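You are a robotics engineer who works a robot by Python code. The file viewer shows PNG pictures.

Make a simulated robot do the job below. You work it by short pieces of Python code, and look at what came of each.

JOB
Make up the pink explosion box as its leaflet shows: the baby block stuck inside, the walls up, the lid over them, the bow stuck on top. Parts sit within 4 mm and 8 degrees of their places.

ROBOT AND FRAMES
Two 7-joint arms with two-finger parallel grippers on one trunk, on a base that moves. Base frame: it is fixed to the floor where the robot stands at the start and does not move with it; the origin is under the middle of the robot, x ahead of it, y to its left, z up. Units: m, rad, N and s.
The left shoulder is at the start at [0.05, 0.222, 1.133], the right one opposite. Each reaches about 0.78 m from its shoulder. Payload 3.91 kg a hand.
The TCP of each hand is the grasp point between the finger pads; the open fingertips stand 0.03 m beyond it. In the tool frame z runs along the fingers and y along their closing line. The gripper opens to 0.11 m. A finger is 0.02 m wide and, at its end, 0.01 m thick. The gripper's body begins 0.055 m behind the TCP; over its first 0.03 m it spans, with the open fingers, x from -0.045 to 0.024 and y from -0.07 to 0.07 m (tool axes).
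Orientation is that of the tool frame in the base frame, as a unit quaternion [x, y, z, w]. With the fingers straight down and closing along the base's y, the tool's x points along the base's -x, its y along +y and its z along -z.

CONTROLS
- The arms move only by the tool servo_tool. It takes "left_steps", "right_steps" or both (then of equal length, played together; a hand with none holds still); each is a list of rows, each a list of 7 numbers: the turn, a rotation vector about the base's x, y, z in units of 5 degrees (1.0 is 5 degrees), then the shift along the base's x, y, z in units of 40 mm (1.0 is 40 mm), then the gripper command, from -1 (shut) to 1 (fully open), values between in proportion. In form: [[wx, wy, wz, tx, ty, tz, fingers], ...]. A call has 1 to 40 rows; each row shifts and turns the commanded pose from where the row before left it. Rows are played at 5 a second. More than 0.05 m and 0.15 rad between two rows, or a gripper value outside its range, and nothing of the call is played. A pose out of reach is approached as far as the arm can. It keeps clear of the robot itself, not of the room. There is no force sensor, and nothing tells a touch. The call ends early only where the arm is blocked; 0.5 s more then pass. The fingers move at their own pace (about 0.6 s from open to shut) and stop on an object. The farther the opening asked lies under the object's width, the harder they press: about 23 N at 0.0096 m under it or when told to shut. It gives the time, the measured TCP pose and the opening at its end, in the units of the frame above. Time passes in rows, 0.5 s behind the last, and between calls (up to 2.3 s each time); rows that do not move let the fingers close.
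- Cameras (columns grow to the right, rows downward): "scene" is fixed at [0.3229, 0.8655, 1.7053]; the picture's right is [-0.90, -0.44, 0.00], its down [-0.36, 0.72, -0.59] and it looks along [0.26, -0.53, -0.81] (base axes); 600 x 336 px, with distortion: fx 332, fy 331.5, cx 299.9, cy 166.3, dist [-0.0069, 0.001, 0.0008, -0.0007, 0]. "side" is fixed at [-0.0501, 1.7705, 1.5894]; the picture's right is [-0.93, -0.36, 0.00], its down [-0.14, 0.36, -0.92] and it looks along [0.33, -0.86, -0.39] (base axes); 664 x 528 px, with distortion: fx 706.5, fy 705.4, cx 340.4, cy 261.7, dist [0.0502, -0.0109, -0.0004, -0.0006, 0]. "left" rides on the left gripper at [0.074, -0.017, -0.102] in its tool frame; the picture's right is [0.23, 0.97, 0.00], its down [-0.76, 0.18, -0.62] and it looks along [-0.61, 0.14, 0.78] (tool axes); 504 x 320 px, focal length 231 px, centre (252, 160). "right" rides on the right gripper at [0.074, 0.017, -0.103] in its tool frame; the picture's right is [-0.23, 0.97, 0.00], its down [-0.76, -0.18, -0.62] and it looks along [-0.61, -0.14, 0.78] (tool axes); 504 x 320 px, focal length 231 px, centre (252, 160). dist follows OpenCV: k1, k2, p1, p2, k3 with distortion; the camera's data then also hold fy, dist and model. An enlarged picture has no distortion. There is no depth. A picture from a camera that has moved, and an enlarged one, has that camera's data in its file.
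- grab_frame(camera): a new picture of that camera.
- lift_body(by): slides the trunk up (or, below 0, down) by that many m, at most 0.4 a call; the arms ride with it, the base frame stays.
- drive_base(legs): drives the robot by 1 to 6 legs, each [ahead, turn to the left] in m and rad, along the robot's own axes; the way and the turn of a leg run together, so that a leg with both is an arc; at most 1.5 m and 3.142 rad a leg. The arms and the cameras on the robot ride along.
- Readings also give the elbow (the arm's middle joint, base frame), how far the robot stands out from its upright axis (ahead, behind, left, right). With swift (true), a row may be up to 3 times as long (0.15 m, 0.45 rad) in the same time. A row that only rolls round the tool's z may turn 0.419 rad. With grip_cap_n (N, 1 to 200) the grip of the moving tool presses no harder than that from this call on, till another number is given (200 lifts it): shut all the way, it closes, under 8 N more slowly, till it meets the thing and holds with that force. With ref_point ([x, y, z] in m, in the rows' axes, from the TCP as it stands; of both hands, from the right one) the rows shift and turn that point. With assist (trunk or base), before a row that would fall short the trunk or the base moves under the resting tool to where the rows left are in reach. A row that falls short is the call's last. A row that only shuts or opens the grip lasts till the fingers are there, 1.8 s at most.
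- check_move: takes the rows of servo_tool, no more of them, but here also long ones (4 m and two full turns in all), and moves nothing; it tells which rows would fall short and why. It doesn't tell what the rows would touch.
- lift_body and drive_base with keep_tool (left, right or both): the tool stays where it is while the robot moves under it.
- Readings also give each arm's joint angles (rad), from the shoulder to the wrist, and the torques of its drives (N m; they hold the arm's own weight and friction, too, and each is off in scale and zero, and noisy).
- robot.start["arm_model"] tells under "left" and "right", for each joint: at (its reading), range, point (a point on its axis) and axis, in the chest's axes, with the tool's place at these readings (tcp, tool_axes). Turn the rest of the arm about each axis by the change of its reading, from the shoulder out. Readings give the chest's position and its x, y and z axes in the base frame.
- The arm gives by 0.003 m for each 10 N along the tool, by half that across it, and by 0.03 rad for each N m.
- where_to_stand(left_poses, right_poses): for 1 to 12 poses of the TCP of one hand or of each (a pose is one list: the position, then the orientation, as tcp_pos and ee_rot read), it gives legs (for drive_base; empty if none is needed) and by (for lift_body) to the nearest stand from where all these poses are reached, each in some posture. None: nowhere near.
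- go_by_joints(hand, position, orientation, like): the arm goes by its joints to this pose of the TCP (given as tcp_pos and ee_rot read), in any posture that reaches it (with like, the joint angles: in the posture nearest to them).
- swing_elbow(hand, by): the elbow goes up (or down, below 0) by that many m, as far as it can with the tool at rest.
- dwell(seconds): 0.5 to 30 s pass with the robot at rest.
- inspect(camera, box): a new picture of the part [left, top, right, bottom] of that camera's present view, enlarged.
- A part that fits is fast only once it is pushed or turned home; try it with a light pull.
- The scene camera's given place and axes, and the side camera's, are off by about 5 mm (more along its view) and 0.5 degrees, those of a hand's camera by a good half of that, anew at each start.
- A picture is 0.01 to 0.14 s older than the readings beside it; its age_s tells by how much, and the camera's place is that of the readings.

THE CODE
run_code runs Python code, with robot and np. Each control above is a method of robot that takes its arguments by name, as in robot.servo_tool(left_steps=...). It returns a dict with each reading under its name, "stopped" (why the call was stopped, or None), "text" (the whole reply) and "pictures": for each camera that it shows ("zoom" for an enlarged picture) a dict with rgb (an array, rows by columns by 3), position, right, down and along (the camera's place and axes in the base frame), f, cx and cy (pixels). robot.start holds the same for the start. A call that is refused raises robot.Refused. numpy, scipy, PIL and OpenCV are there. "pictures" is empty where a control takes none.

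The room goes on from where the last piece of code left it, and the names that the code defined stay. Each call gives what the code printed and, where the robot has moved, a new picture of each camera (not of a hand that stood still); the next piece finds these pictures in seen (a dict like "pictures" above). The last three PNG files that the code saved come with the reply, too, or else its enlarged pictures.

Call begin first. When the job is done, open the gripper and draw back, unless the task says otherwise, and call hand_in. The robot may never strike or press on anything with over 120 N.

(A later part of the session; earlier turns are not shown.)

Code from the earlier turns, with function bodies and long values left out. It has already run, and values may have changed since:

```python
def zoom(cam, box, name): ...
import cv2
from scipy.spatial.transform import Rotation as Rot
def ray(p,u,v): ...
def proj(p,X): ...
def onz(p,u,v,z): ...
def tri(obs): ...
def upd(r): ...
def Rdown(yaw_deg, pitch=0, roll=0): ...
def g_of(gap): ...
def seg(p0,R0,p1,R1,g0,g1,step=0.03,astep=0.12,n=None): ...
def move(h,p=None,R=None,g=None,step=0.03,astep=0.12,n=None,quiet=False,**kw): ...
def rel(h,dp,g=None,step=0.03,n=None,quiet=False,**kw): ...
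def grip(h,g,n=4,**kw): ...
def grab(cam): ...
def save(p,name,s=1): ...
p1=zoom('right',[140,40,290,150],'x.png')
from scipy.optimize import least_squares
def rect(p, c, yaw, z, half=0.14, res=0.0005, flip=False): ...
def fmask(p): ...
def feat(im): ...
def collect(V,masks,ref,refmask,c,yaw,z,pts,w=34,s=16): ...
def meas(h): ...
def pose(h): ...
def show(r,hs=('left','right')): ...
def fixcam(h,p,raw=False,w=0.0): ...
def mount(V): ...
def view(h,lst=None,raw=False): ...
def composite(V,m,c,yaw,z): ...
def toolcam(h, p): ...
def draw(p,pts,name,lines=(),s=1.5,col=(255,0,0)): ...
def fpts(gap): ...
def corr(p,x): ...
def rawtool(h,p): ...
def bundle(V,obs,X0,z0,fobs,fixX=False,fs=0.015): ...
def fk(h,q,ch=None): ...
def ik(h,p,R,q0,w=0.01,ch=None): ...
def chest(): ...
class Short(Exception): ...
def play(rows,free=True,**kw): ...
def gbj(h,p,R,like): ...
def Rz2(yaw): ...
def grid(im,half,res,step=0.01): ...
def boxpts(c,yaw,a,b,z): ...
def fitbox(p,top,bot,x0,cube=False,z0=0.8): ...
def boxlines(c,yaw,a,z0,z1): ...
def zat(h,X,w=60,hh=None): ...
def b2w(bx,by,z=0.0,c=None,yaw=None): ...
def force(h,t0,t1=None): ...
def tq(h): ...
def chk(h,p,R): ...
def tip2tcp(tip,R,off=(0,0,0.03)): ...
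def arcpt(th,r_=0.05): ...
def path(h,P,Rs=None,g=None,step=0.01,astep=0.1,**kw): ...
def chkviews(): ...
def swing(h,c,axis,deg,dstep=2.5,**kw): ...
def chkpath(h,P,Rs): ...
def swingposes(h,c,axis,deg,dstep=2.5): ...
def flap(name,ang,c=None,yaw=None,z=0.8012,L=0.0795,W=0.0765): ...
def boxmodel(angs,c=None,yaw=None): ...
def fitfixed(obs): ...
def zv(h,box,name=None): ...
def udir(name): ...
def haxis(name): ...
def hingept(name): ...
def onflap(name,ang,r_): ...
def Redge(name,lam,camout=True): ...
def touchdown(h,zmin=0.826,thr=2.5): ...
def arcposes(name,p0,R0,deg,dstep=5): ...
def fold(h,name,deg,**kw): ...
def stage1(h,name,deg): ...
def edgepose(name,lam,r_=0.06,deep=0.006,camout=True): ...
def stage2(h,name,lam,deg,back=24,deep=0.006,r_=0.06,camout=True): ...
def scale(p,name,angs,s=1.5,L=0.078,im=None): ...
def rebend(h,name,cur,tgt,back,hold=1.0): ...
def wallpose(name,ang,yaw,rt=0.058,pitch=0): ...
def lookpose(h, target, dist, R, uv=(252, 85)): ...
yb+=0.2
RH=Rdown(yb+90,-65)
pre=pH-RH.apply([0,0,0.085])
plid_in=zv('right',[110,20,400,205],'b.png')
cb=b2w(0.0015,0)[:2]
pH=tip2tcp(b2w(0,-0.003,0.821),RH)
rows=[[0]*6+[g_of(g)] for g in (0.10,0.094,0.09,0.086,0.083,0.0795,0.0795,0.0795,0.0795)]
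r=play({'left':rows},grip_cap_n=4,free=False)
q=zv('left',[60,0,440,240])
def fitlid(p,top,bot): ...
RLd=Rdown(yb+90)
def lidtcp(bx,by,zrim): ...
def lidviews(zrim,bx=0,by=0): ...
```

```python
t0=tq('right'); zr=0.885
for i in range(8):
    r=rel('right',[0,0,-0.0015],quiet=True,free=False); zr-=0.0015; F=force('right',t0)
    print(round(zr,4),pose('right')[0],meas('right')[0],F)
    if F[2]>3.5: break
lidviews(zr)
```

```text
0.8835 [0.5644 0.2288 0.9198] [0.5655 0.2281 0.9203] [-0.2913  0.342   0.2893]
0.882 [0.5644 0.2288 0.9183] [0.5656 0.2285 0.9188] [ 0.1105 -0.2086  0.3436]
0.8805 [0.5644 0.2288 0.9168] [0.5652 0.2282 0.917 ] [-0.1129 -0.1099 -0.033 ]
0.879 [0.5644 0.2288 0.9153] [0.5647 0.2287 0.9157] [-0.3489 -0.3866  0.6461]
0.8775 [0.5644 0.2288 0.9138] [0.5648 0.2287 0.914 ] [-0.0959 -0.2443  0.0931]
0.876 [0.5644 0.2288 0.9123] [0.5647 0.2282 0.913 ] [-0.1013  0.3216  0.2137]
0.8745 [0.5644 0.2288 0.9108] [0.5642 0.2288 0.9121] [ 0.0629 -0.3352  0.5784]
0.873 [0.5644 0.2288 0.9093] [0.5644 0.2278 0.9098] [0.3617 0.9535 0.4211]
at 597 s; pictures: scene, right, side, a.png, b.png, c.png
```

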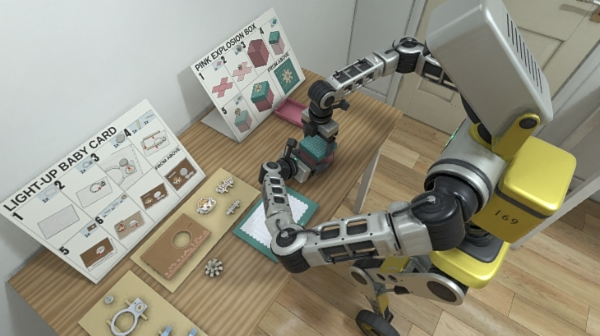

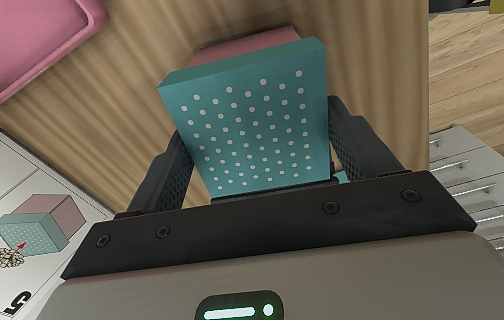

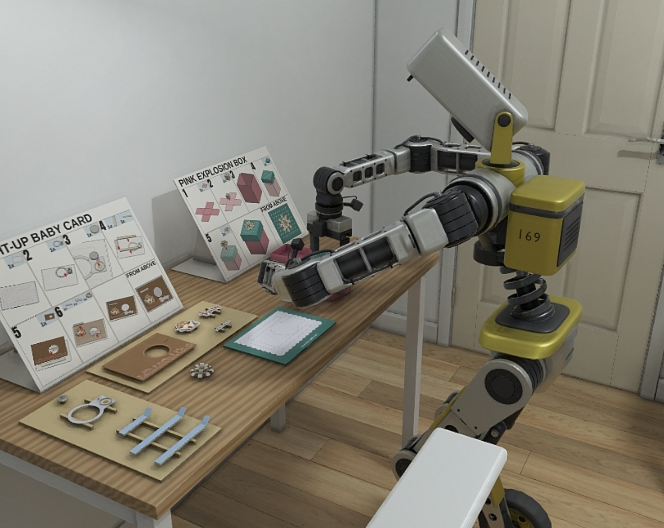

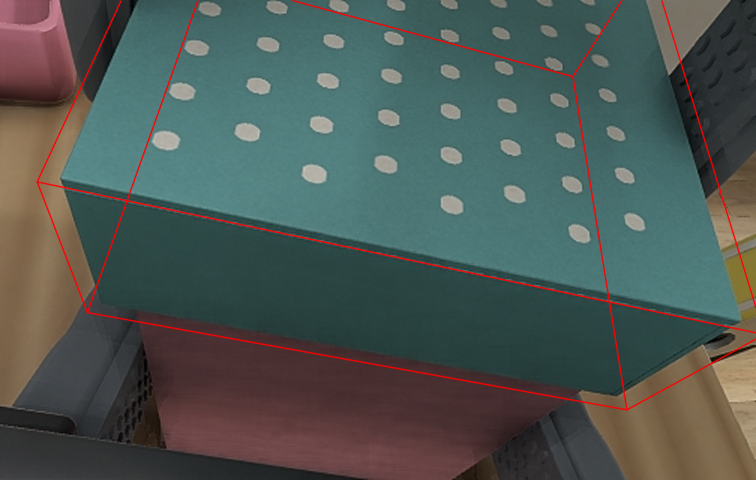

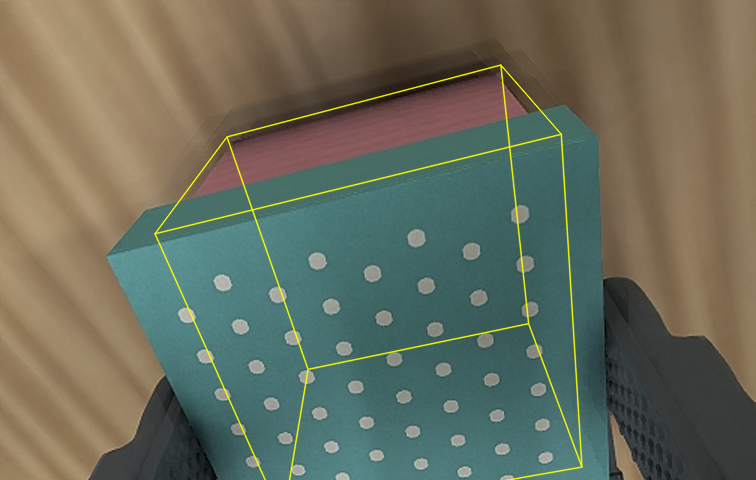

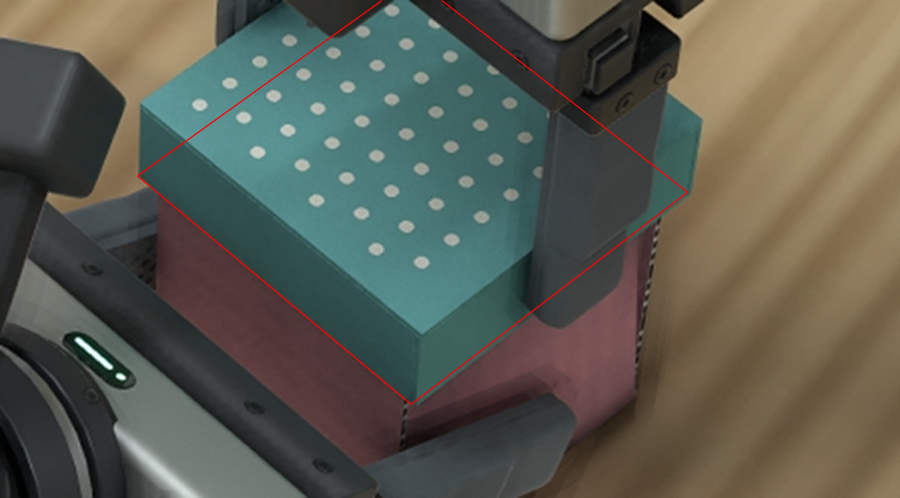

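```python
for i in range(3):
    r=rel('right',[0,0,-0.002],quiet=True,free=False); zr-=0.002; F=force('right',t0)
    print(round(zr,4),meas('right')[0],F)
    assert F[2]<3.5
play({'left':[[0]*6+[g_of(g)] for g in (0.083,0.086,0.09,0.10,0.11,0.11)]},free=False)
p,R=pose('left'); move('left',p-R.apply([0,0,0.09]),R,step=0.012)
t0=tq('right')
for i in range(14):
    r=rel('right',[0,0,-0.0015],quiet=True,free=False); zr-=0.0015; F=force('right',t0)
    print(round(zr,4),pose('right')[0],meas('right')[0],F)
    if F[2]>6: break
q=zat('left',b2w(0,0,0.85),130); draw(q,[],'a.png',boxlines(cb,yb,0.0862,0.856,0.8814))
s=zat('scene',b2w(0,0,0.85),30); draw(s,[],'c.png',boxlines(cb,yb,0.0862,0.856,0.8814)[4:8])
```

```text
0.871 [0.5631 0.2295 0.9085] [-0.2668 -0.045   0.9654]
0.869 [0.5629 0.229  0.906 ] [-0.0964 -0.082   0.4544]
0.867 [0.5628 0.2268 0.9033] [ 0.0959 -0.264  -0.3181]
left [0.6017 0.3269 0.8719] d(mm) [-0.2 -0.2 -0.6] dr(mrad) [2. 0. 2.] gap 0.11 q [ 1.09  0.85 -1.42  1.33  2.52 -1.15  1.44] tq [12.73, 2.0, 6.17, 1.82, 0.98, -0.21, -0.03]
0.8655 [0.5644 0.2288 0.9018] [0.5649 0.2286 0.9013] [-0.7327  0.1483  2.1906]
0.864 [0.5644 0.2288 0.9003] [0.565  0.2287 0.899 ] [-0.4703 -0.6093  1.2056]
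0.8625 [0.5644 0.2288 0.8988] [0.5656 0.2282 0.8993] [-0.6255 -0.3428  1.4269]
0.861 [0.5644 0.2288 0.8973] [0.5637 0.2302 0.8969] [-0.5157 -0.356   1.2927]
0.8595 [0.5644 0.2288 0.8958] [0.565  0.2291 0.8965] [-0.4437 -0.7573  1.6757]
0.858 [0.5644 0.2288 0.8943] [0.5649 0.2309 0.894 ] [-0.3154  0.2339  1.5095]
0.8565 [0.5644 0.2288 0.8928] [0.5646 0.2297 0.8924] [-0.0369 -0.383   1.6746]
0.855 [0.5644 0.2288 0.8913] [0.5646 0.2298 0.8923] [-0.7714 -0.8179  4.1951]
0.8535 [0.5644 0.2288 0.8898] [0.5644 0.2298 0.8922] [ 0.7336 -0.159   8.9633]
at 607 s; pictures: scene, right, left, side, a.png, c.png
```

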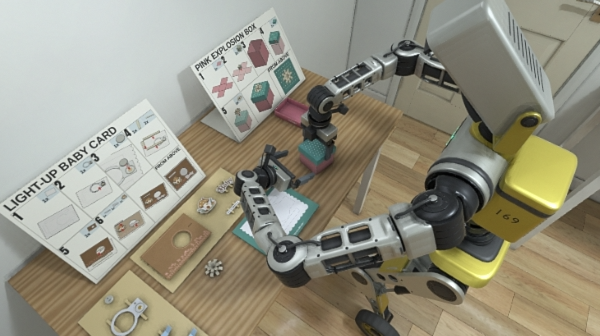

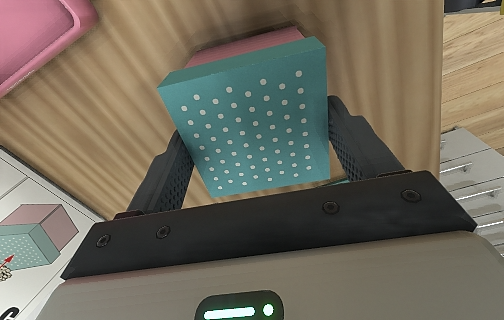

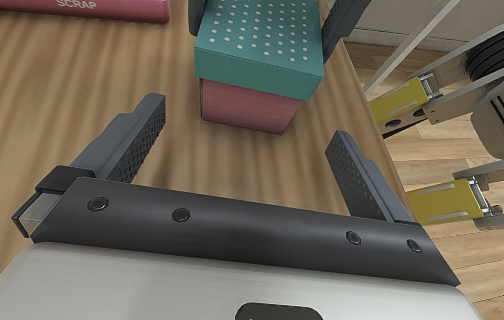

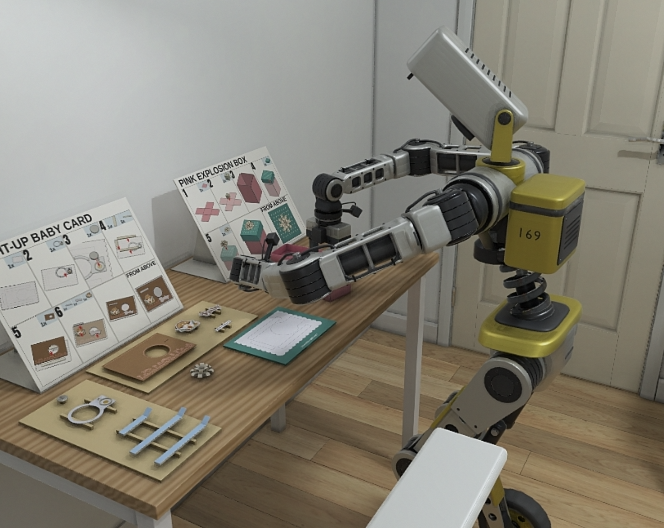

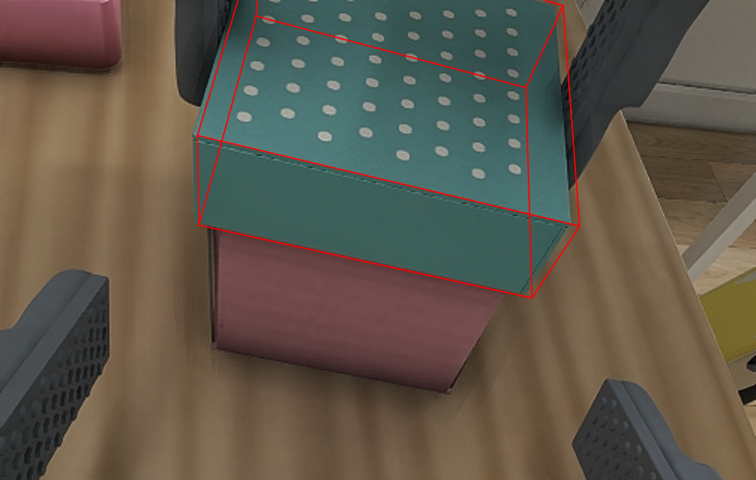

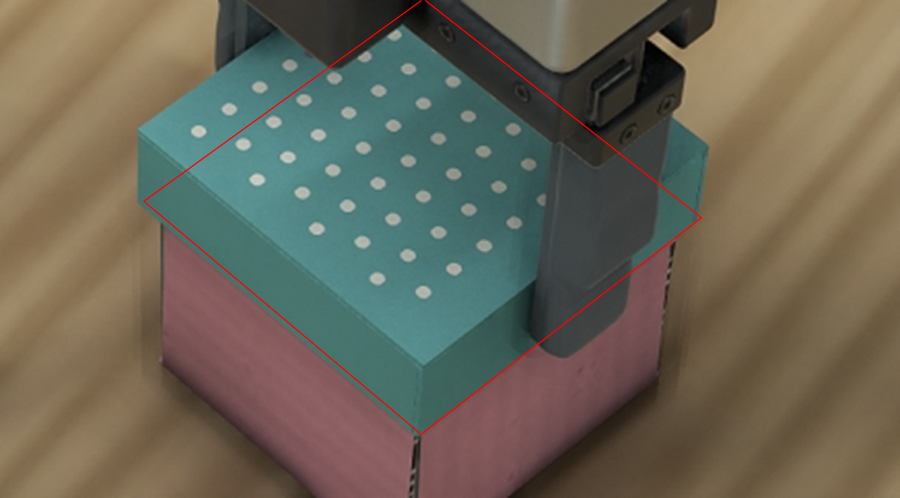

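```python
robot.dwell(seconds=1)
rel('right',[0,0,0.002],free=False,quiet=True)
play({'right':[[0]*6+[g_of(g)] for g in (0.085,0.092,0.10,0.11,0.11)]},free=False)
rel('right',[0,0,0.06],step=0.012)
move('right',b2w(0,-0.10,0.97),Rdown(yb+90,15))
p,R=pose('left'); move('left',p+[0.0,0.02,0.10],R,quiet=True)
move('left',[0.61,0.45,0.99],Rdown(yb+50,-20),quiet=True)
move('left',[0.63,0.66,0.93],Rdown(-10,0))
pbw=zat('left',[0.672,0.686,0.81],45); save(pbw,'a.png',1.5)
s=zat('side',b2w(0,0,0.84),40); save(s,'b.png')
q=zat('right',b2w(0,0,0.85),90); draw(q,[],'c.png',boxlines(cb,yb,0.0862,0.856,0.8814))
```

```text
right [0.5644 0.2289 0.9517] d(mm) [ 0.   0.6 -0.8] dr(mrad) [-2. -1.  1.] gap 0.1102 q [ 1.58  0.07 -1.58  1.35  1.58 -1.56 -0.14] tq [15.96, -0.2, 6.96, -0.71, 0.0, -0.16, -0.03]
right [0.5279 0.1351 0.9701] d(mm) [-0.1  1.   0.8] dr(mrad) [-2. -3.  0.] gap 0.1102 q [ 1.53  0.56 -1.45  1.79  1.6  -1.42 -0.2 ] tq [14.58, 0.05, 7.61, -0.51, 0.16, 0.07, 0.03]
left [0.6301 0.6597 0.9301] d(mm) [ 0.4 -2.1  1.1] dr(mrad) [-0. -2.  2.] gap 0.11 q [ 1.48  1.35 -1.52  1.52  1.55 -1.53  0.22] tq [9.79, 0.37, 6.46, 0.73, 0.06, -0.17, 0.0]
at 619 s; pictures: scene, right, left, side, a.png, b.png, c.png
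```

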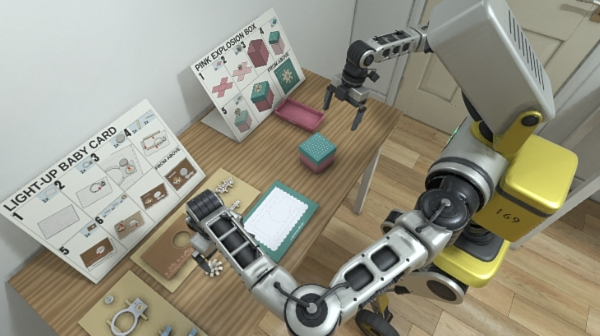

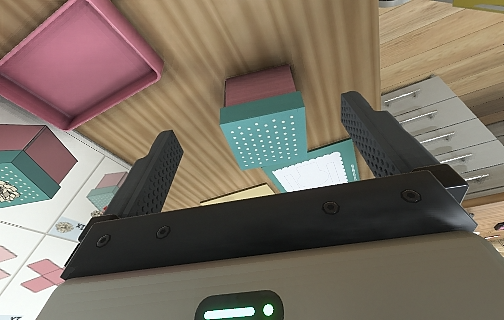

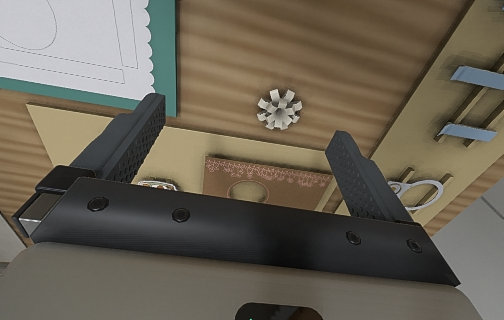

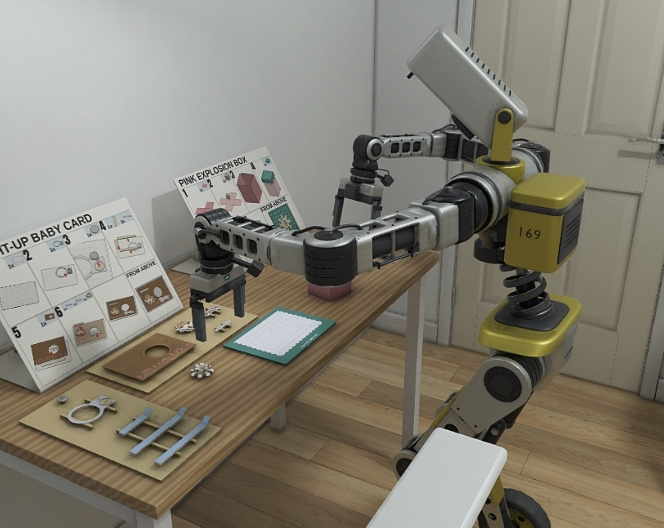

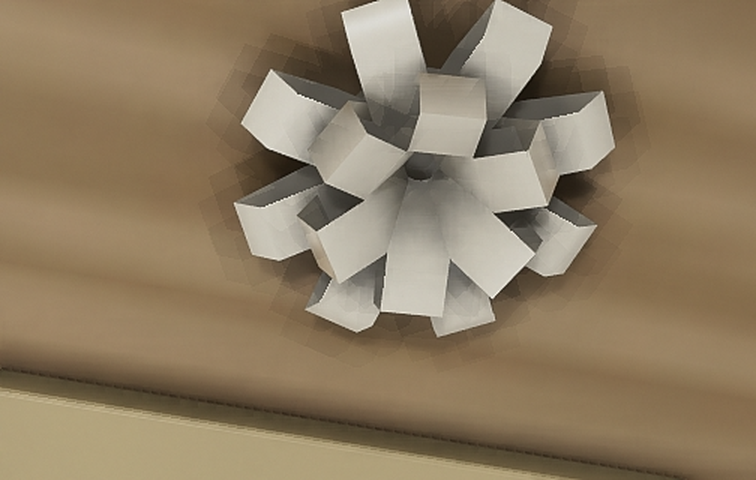

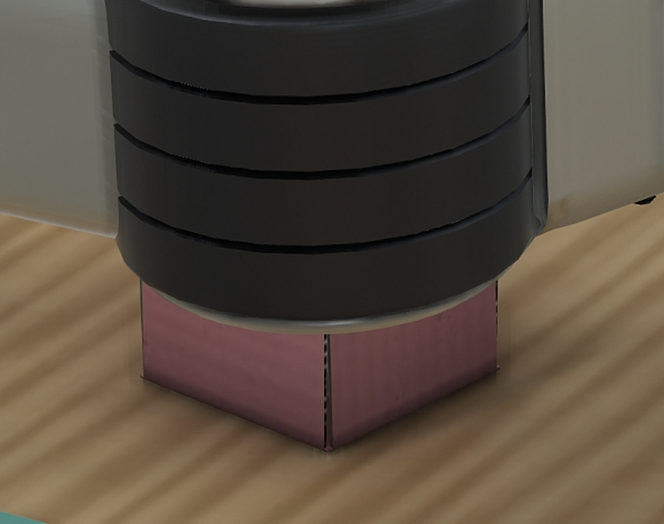

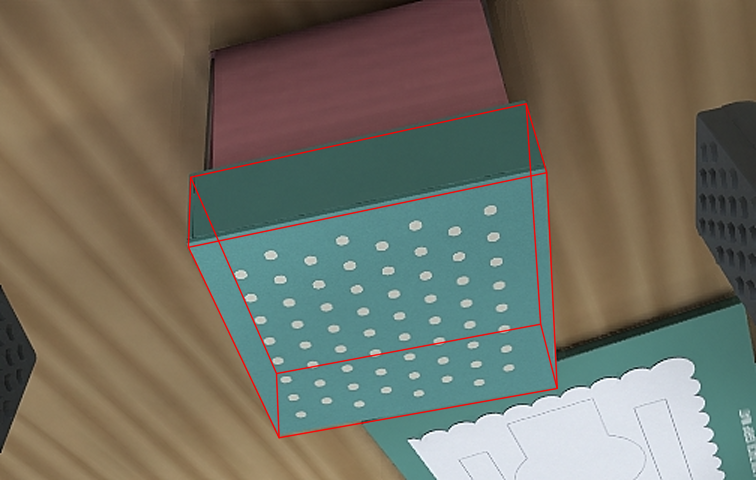

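```python
bw=onz(pbw,423/1.5,167/1.5,0.806); print(bw)
BV=[]
for R in (Rdown(-21,-18),Rdown(40,-15),Rdown(-70,0)):
    p=lookpose('left',[bw[0],bw[1],0.81],0.21,R)
    move('left',p,R,quiet=True); robot.dwell(seconds=0.5)
    BV.append(zat('left',[bw[0],bw[1],0.81],55,40))
ims=[grid(rect(p,bw[:2],0,0.810,half=0.04,res=0.00016)[0],0.04,0.00016) for p in BV]
# leaflet top view, rectified from its lid corners (picture was turned by 180 deg)
L=np.rot90(p1['rgb'],2).copy()
src=np.float32([(320,222),(570,167),(669,446),(393,513)])/1.5
Hm=cv2.getPerspectiveTransform(src,np.float32([(0,0),(500,0),(500,500),(0,500)]))
LF=cv2.warpPerspective(L,Hm,(500,500),flags=cv2.INTER_CUBIC)
save(np.vstack([np.hstack(ims[:2]),np.hstack([ims[2],grid(LF,0.043,0.086/500)])]),'a.png')
```

```text
[0.6628 0.6905 0.806 ]
at 628 s; pictures: scene, left, side, a.png
```

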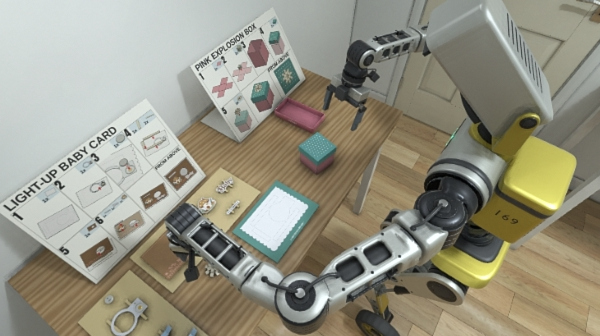

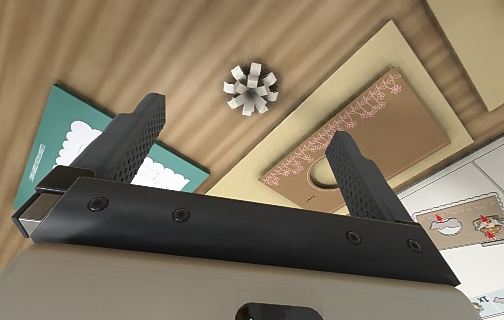

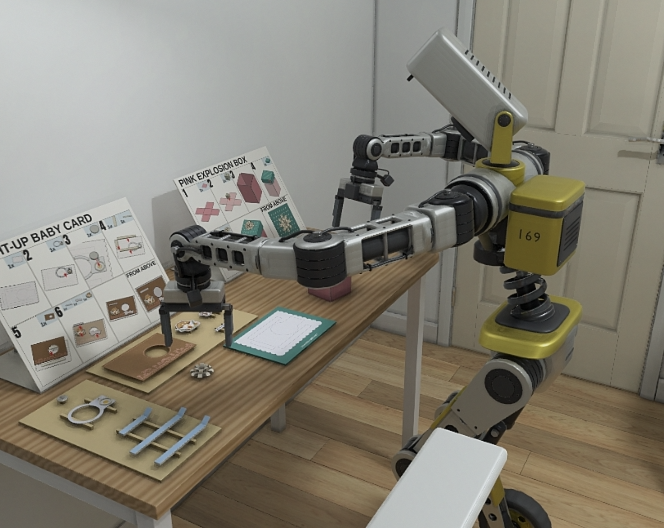

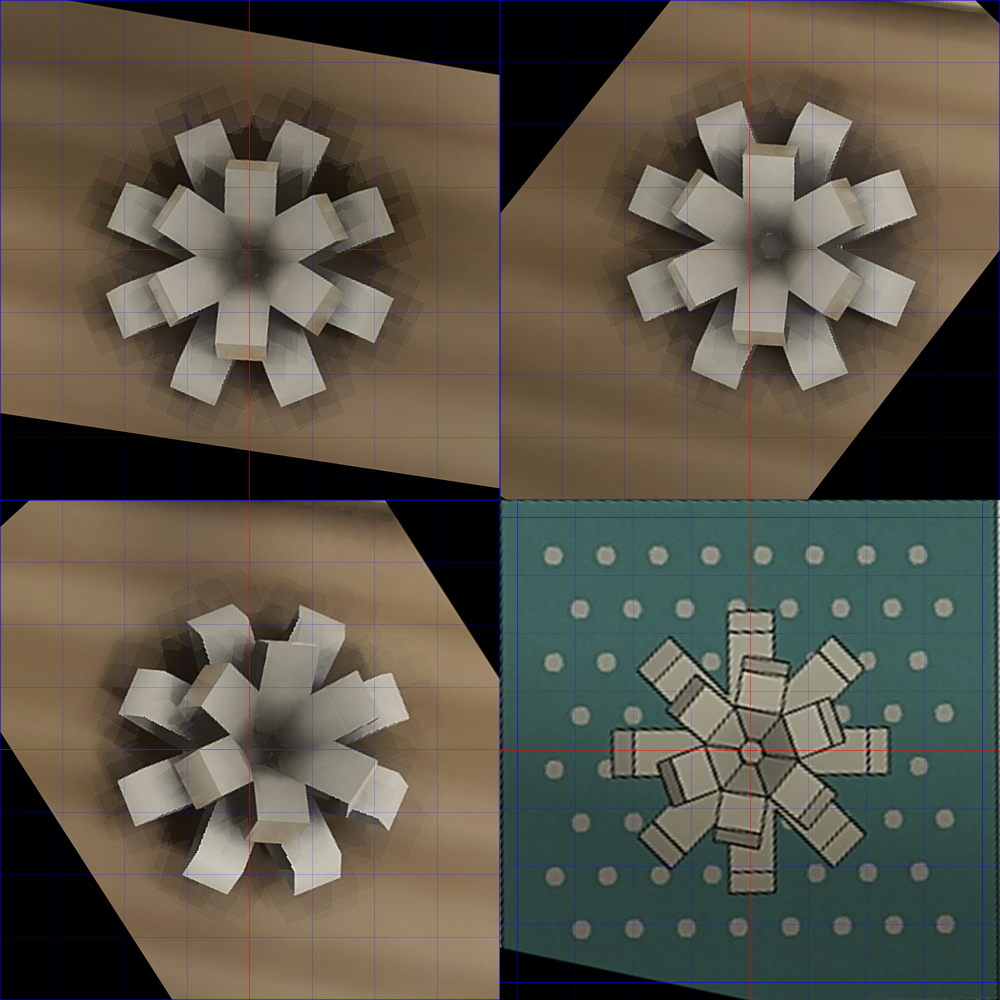

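```python
bw=bw[:2]+np.array([-0.0005,-0.0015])
RB=Rdown(-23)
move('left',[*bw,0.90],RB,g=g_of(0.068))
move('left',[*bw,0.858],RB,step=0.012)
def ring(c,r_,z,yaw0=-23): return [np.array([c[0]+r_*np.cos(np.radians(yaw0+45*k_)),c[1]+r_*np.sin(np.radians(yaw0+45*k_)),z]) for k_ in range(8)]
q=zat('left',[*bw,0.81],80); draw(q,ring(bw,0.024,0.808)+[[*bw,0.804]],'a.png')
save(grid(rect(q,bw,-23,0.808,half=0.04,res=0.00016)[0],0.04,0.00016),'b.png')
s=zat('side',[*bw,0.82],30); draw(s,ring(bw,0.024,0.808),'c.png',s=1)
```

```text
left [0.6624 0.689  0.9   ] d(mm) [0.7 0.3 0.2] dr(mrad) [0. 2. 1.] gap 0.0827 q [ 1.38  1.25 -1.47  1.26  1.54 -1.48 -0.18] tq [9.91, 2.12, 5.99, 0.46, 0.14, 0.0, -0.11]
left [0.6624 0.6888 0.858 ] d(mm) [ 0.5 -1.4 -0.3] dr(mrad) [0. 2. 1.] gap 0.0678 q [ 1.29  1.23 -1.49  1.23  1.54 -1.37 -0.18] tq [10.66, 3.28, 5.93, 0.78, 0.13, -0.12, -0.02]
at 631 s; pictures: scene, left, side, a.png, b.png, c.png
```

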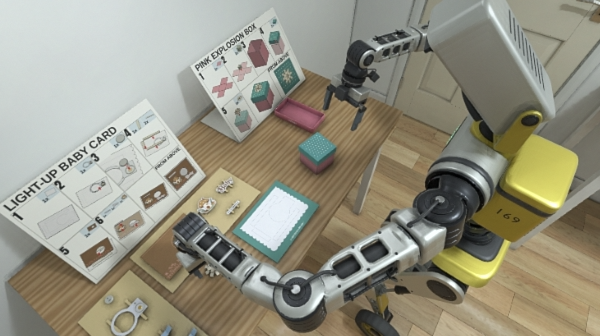

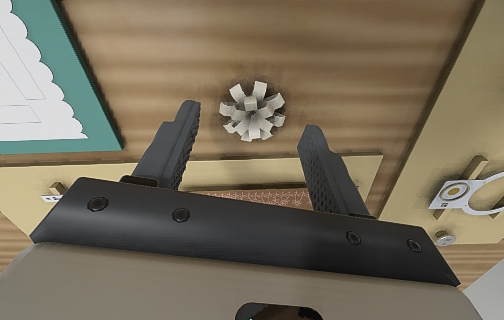

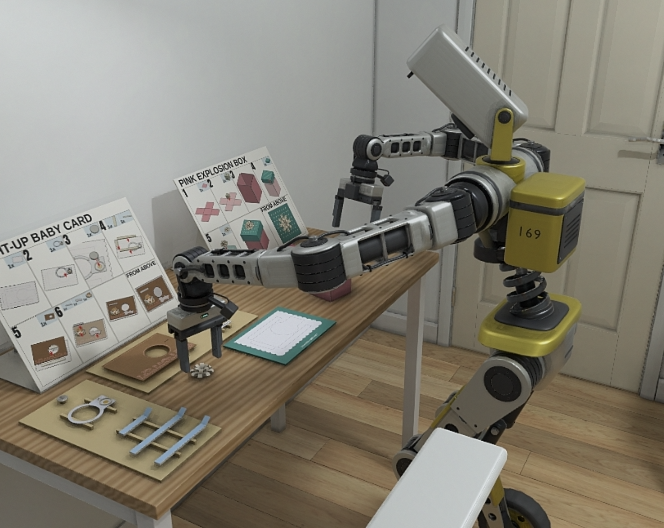

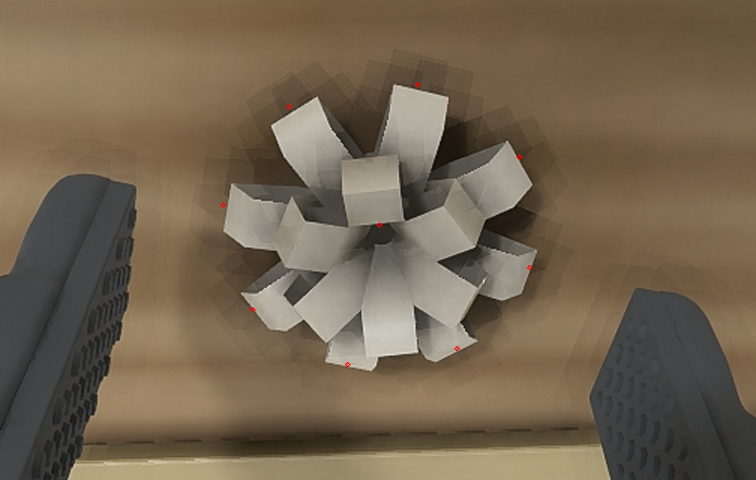

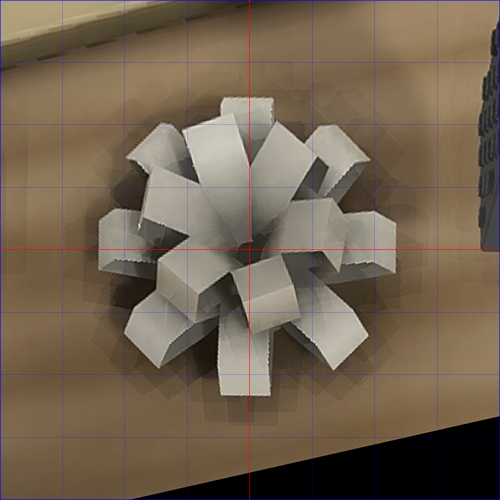

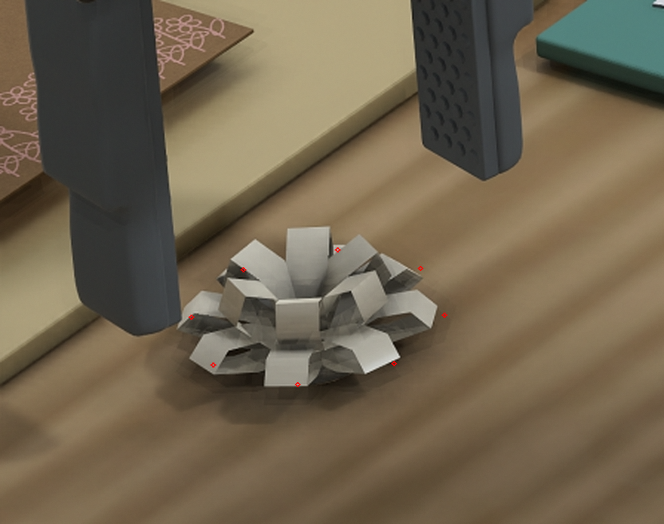

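```python
bw=bw+Rz2(-23)@np.array([0.0005,0.0004])
move('left',[*bw,0.833],RB,step=0.008)
grip('left',g_of(0.036),n=9,grip_cap_n=9,free=False)
qb0=zv('left',[180,45,330,175]); 
rel('left',[0,0,0.05],step=0.012)
qb1=zv('left',[180,45,330,175])
save(np.hstack([qb0['rgb'],qb1['rgb']]),'a.png')
s=zat('side',[*bw,0.86],30); save(s,'b.png')
```

```text
left [0.6629 0.6893 0.833 ] d(mm) [-0.5  1.2  0. ] dr(mrad) [0. 2. 1.] gap 0.0678 q [ 1.24  1.2  -1.49  1.18  1.55 -1.31 -0.2 ] tq [10.4, 3.13, 5.61, 0.21, 0.17, -0.01, -0.06]
left gap 0.0473
left [0.6629 0.6893 0.883 ] d(mm) [ 0.1  0.1 -0.4] dr(mrad) [0. 2. 1.] gap 0.0473 q [ 1.32  1.24 -1.45  1.25  1.53 -1.44 -0.18] tq [10.66, 2.74, 5.88, 0.59, 0.08, -0.14, -0.03]
at 637 s; pictures: scene, left, side, a.png, b.png
```

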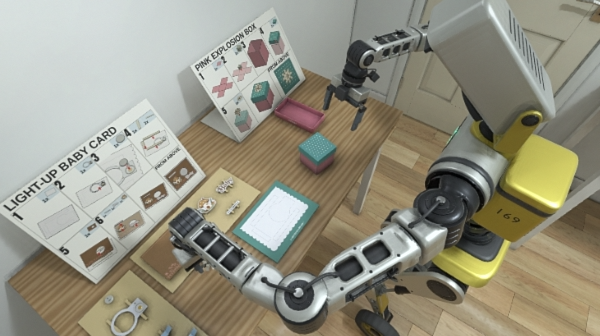

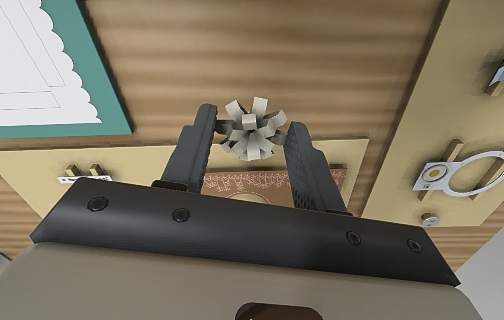

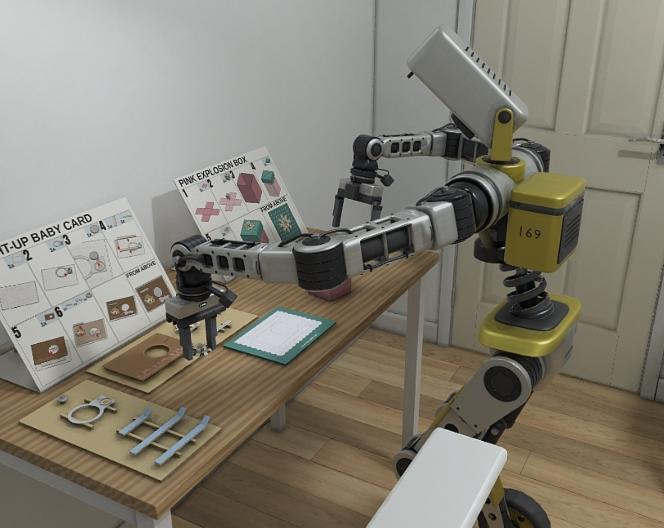

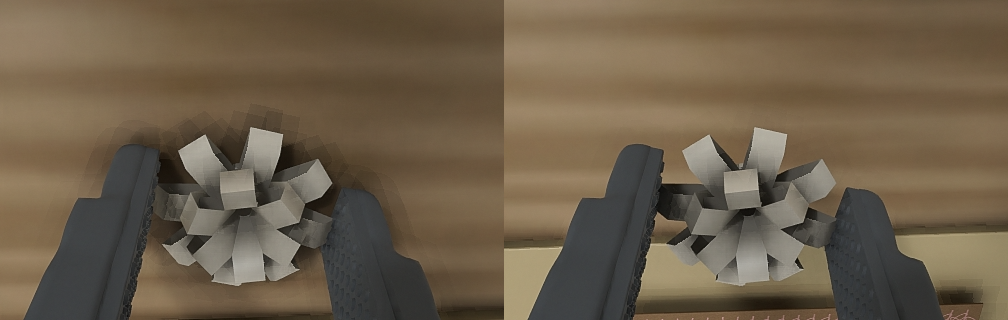

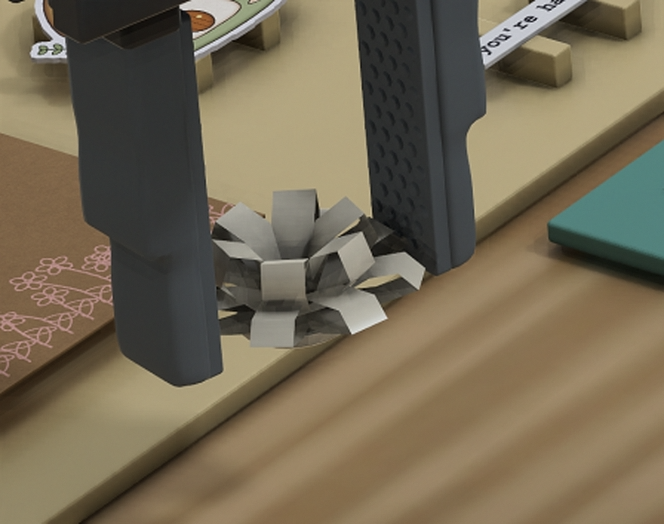

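```python
move('left',[0.64,0.62,0.99],Rdown(-40),quiet=True)
move('left',[0.62,0.46,1.0],Rdown(yb-90,10),quiet=True)
move('left',[0.61,0.40,1.02],Rdown(yb-90,55))
move('right',b2w(0,-0.12,0.99),Rdown(yb+90,55))
p,R=pose('left'); q=zat('right',p+R.apply([0,0,0.03]),32); save(q,'a.png',1.5)
```

```text
left [0.6101 0.3999 1.02  ] d(mm) [ 0.7 -0.6  0.4] dr(mrad) [-1.  0. -0.] gap 0.0473 q [ 1.23  1.03 -1.1   1.48  2.31 -1.47 -1.3 ] tq [11.49, 2.41, 6.54, 1.85, 0.85, 0.25, 0.01]
right [0.5208 0.1161 0.99  ] d(mm) [-0.3 -1.   0.2] dr(mrad) [ 4. -3. -2.] gap 0.1102 q [ 1.14  0.93 -1.17  1.95  1.86 -0.87 -0.62] tq [11.53, 2.57, 7.28, 0.29, 0.39, 0.54, 0.07]
at 644 s; pictures: scene, right, left, side, a.png
```

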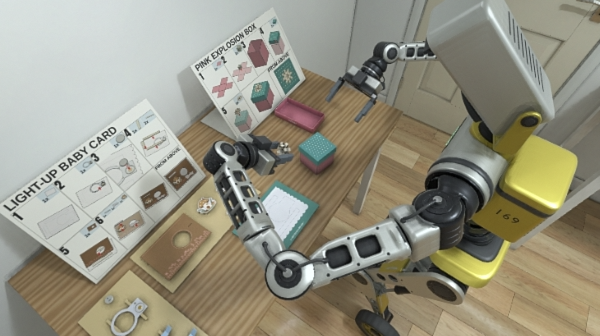

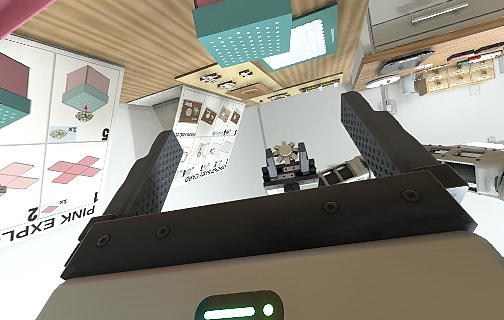

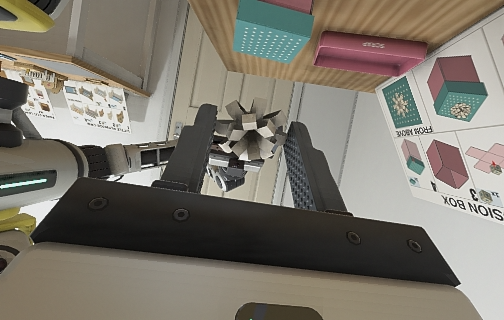

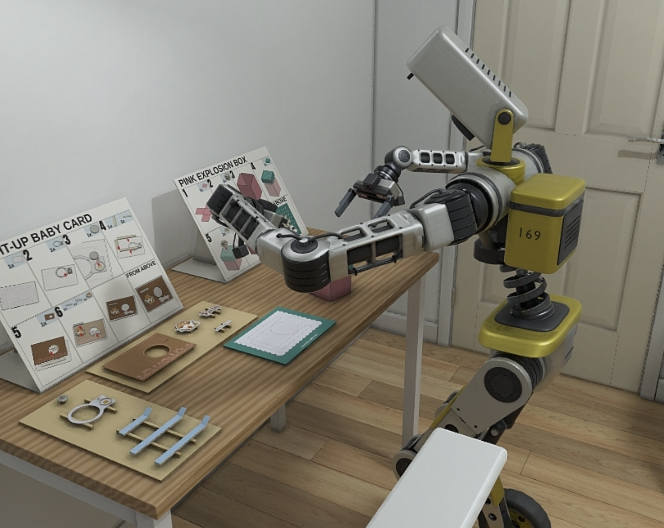

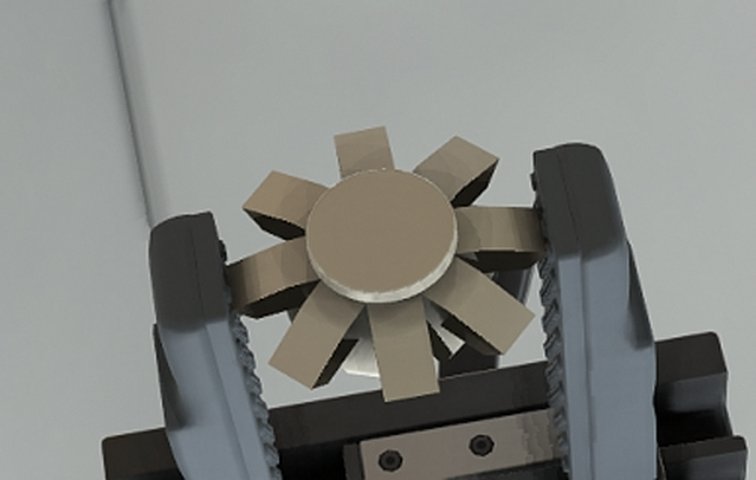

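```python
move('right',b2w(0,-0.15,0.97),Rdown(yb+90,40))
RB2=Rdown(yb-90)
move('left',b2w(0,0.08,0.98),RB2,quiet=True)
move('left',b2w(0,0,0.95),RB2,quiet=True)
move('left',b2w(0,0,0.9195),RB2,step=0.008)
def bowviews():
    p,R=pose('left'); zb_=p[2]-0.033
    ql=zat('left',b2w(0,0,0.885),115); 
    draw(ql,ring(p,0.024,zb_+0.008,yb),'a.png',boxlines(cb,yb,0.0862,0.856,0.8814)[:4])
    qr=zat('right',b2w(0,0,0.885),60); 
    draw(qr,ring(p,0.024,zb_+0.008,yb),'b.png',boxlines(cb,yb,0.0862,0.856,0.8814)[:4])
    a=grid(rect(ql,cb,yb,0.8814,half=0.05,res=0.0002)[0],0.05,0.0002); b=grid(rect(ql,cb,yb,zb_+0.008,half=0.05,res=0.0002)[0],0.05,0.0002)
    save(np.hstack([a,b]),'c.png')
bowviews()
```

```text
right [0.5099 0.0884 0.9701] d(mm) [-1.2  1.1  0.9] dr(mrad) [ 3. -5. -3.] gap 0.1102 q [ 1.27  0.94 -1.27  1.96  1.74 -1.06 -0.5 ] tq [12.44, 2.65, 7.41, 0.47, 0.16, 0.36, 0.1]
left [0.5639 0.2284 0.9197] d(mm) [0.6 0.4 1.1] dr(mrad) [-1. -1. -1.] gap 0.0473 q [ 1.52  0.37 -1.56  1.59  1.52 -1.56 -0.49] tq [13.6, -0.41, 6.43, 0.55, 0.1, -0.03, -0.07]
at 650 s; pictures: scene, right, left, side, a.png, b.png, c.png
```

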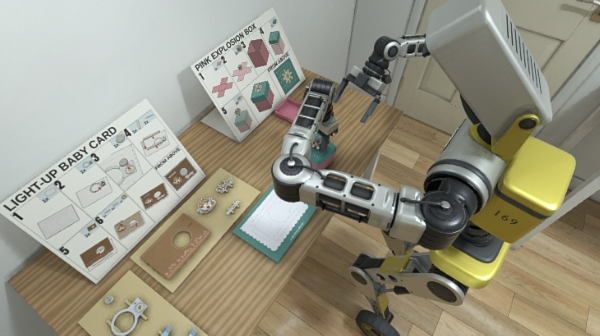

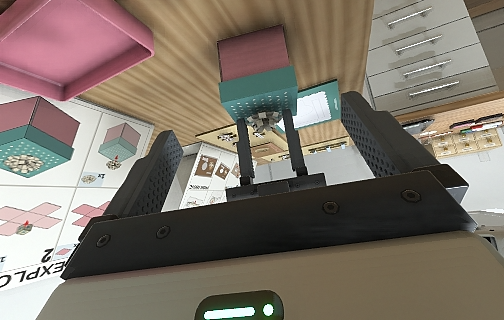

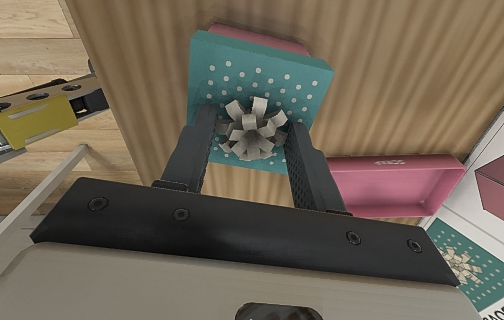

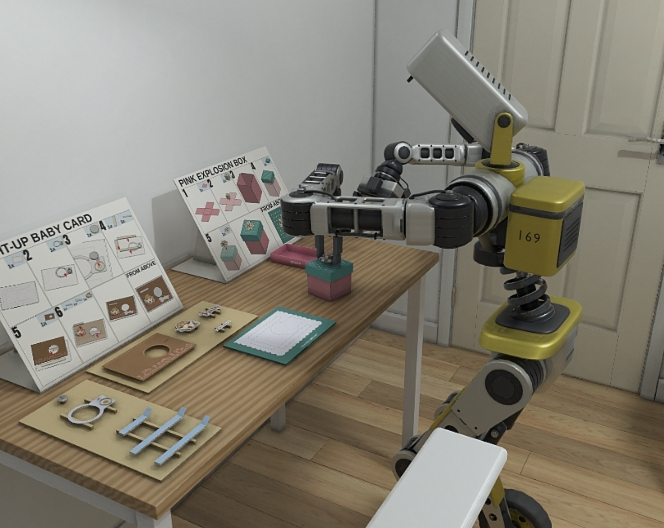

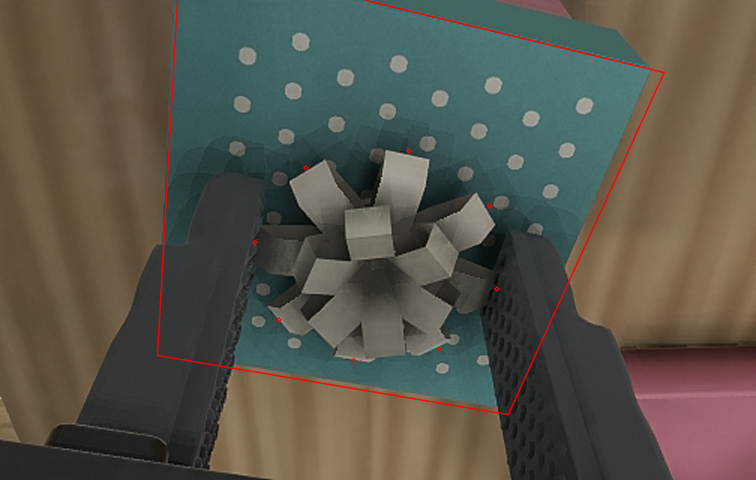

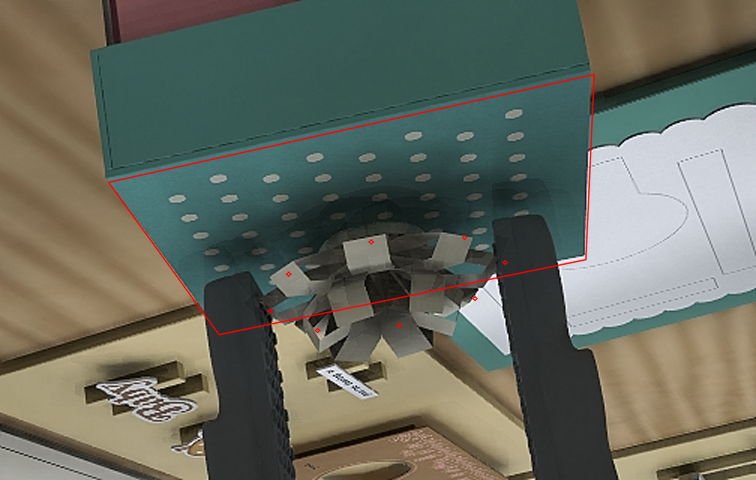

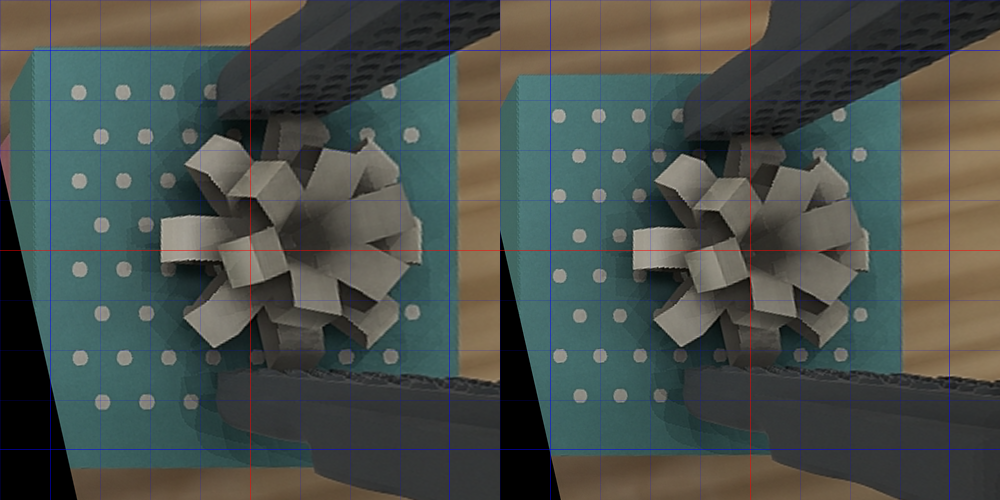

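```python
move('left',b2w(-0.0009,0.0003,0.9185),RB2,step=0.004)
grip('left',g_of(0.034),n=4,grip_cap_n=16,free=False)
t0=tq('left')
for i in range(10):
    r=rel('left',[0,0,-0.0011],quiet=True,free=False); F=force('left',t0)
    print(pose('left')[0],meas('left')[0],F,r['left_finger_gap'])
    if F[2]>10: break
robot.dwell(seconds=4)
qr=zat('right',b2w(0,0,0.885),60); save(qr,'a.png',1.5)
s=zat('side',b2w(0,0,0.86),35); save(s,'b.png')
```

```text
left [0.5631 0.2289 0.9186] d(mm) [ 0.6 -0.3  0.9] dr(mrad) [-2. -1. -2.] gap 0.0473 q [ 1.52  0.37 -1.56  1.6   1.52 -1.56 -0.49] tq [13.69, 0.21, 6.36, 0.86, 0.05, -0.01, -0.01]
left gap 0.0466
[0.5631 0.2289 0.9175] [0.563  0.2301 0.9168] [-0.3056  0.1475  0.7486] 0.0466
[0.5631 0.2289 0.9164] [0.5626 0.2303 0.9166] [-0.2417  0.6015  1.0924] 0.0466
[0.5631 0.2289 0.9153] [0.5625 0.2296 0.9159] [-0.3244  0.5719  0.9322] 0.0466
[0.5631 0.2289 0.9142] [0.5634 0.2286 0.9155] [-0.5485  0.4985  2.5758] 0.0466
[0.5631 0.2289 0.9131] [0.5632 0.2287 0.9154] [-0.3019  0.938   5.7219] 0.0466
[0.5631 0.2289 0.912 ] [0.5632 0.2287 0.9154] [0.2467 0.3264 4.4132] 0.0466
[0.5631 0.2289 0.9109] [0.5631 0.2286 0.9153] [-0.7305  1.5274  9.2222] 0.0466
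[0.5631 0.2289 0.9098] [0.5632 0.2285 0.9152] [-1.0667  1.9072 11.4254] 0.0466
at 659 s; pictures: scene, left, side, a.png, b.png
```

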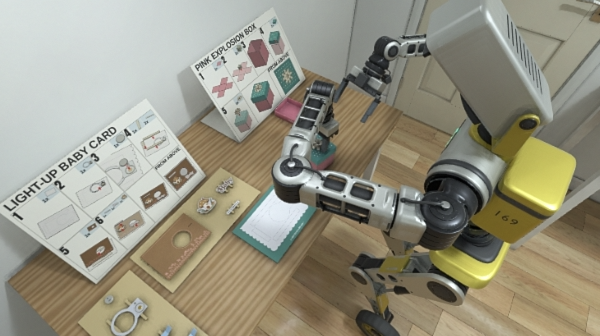

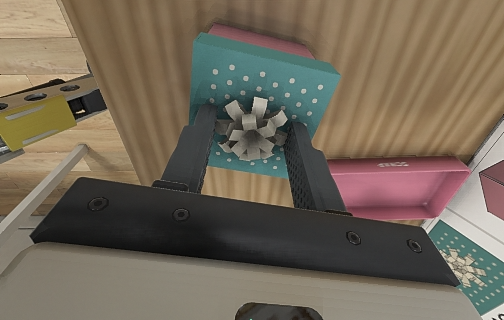

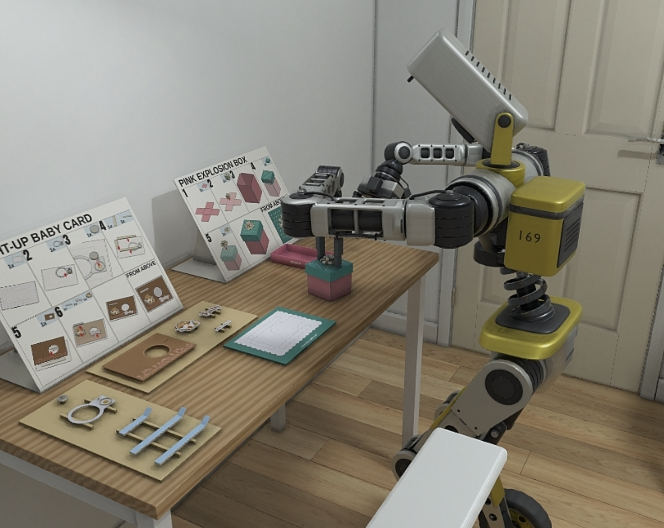

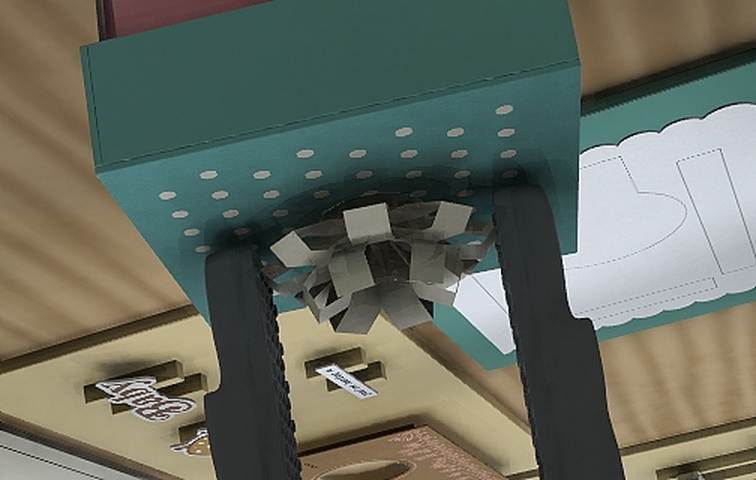

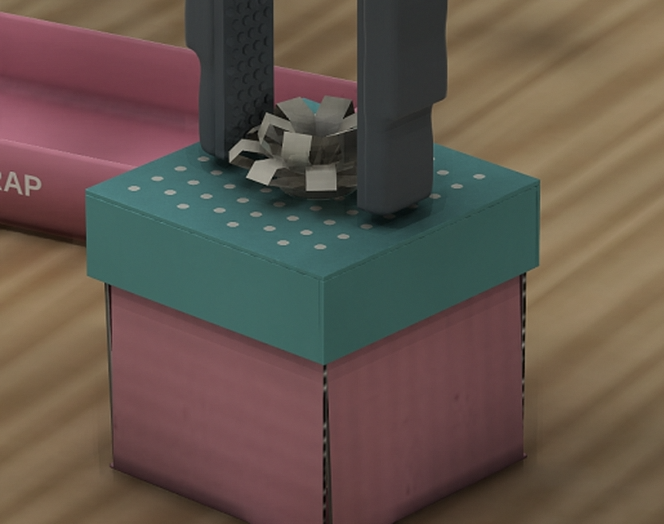

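```python
rel('left',[0,0,0.0045],free=False,step=0.002)
qr0=zv('right',[195,10,335,150])
ql=zat('left',b2w(0,0,0.885),125)
a=grid(rect(ql,cb,yb,0.8814,half=0.05,res=0.0002)[0],0.05,0.0002); b=grid(rect(ql,cb,yb,0.8894,half=0.05,res=0.0002)[0],0.05,0.0002)
save(np.hstack([a,b]),'c.png')
draw(qr0,[],'a.png',boxlines(cb,yb,0.0862,0.856,0.8814)+boxlines(cb,yb,0.08,0.8,0.8)[:4],s=2)
```

```text
left [0.5631 0.2289 0.9143] d(mm) [-0.1 -0.4  0.1] dr(mrad) [-2. -4. -3.] gap 0.0466 q [ 1.51  0.37 -1.56  1.6   1.51 -1.55 -0.49] tq [12.73, 0.38, 5.45, 0.43, 0.22, -0.29, -0.09]
at 660 s; pictures: scene, side, c.png, a.png
```

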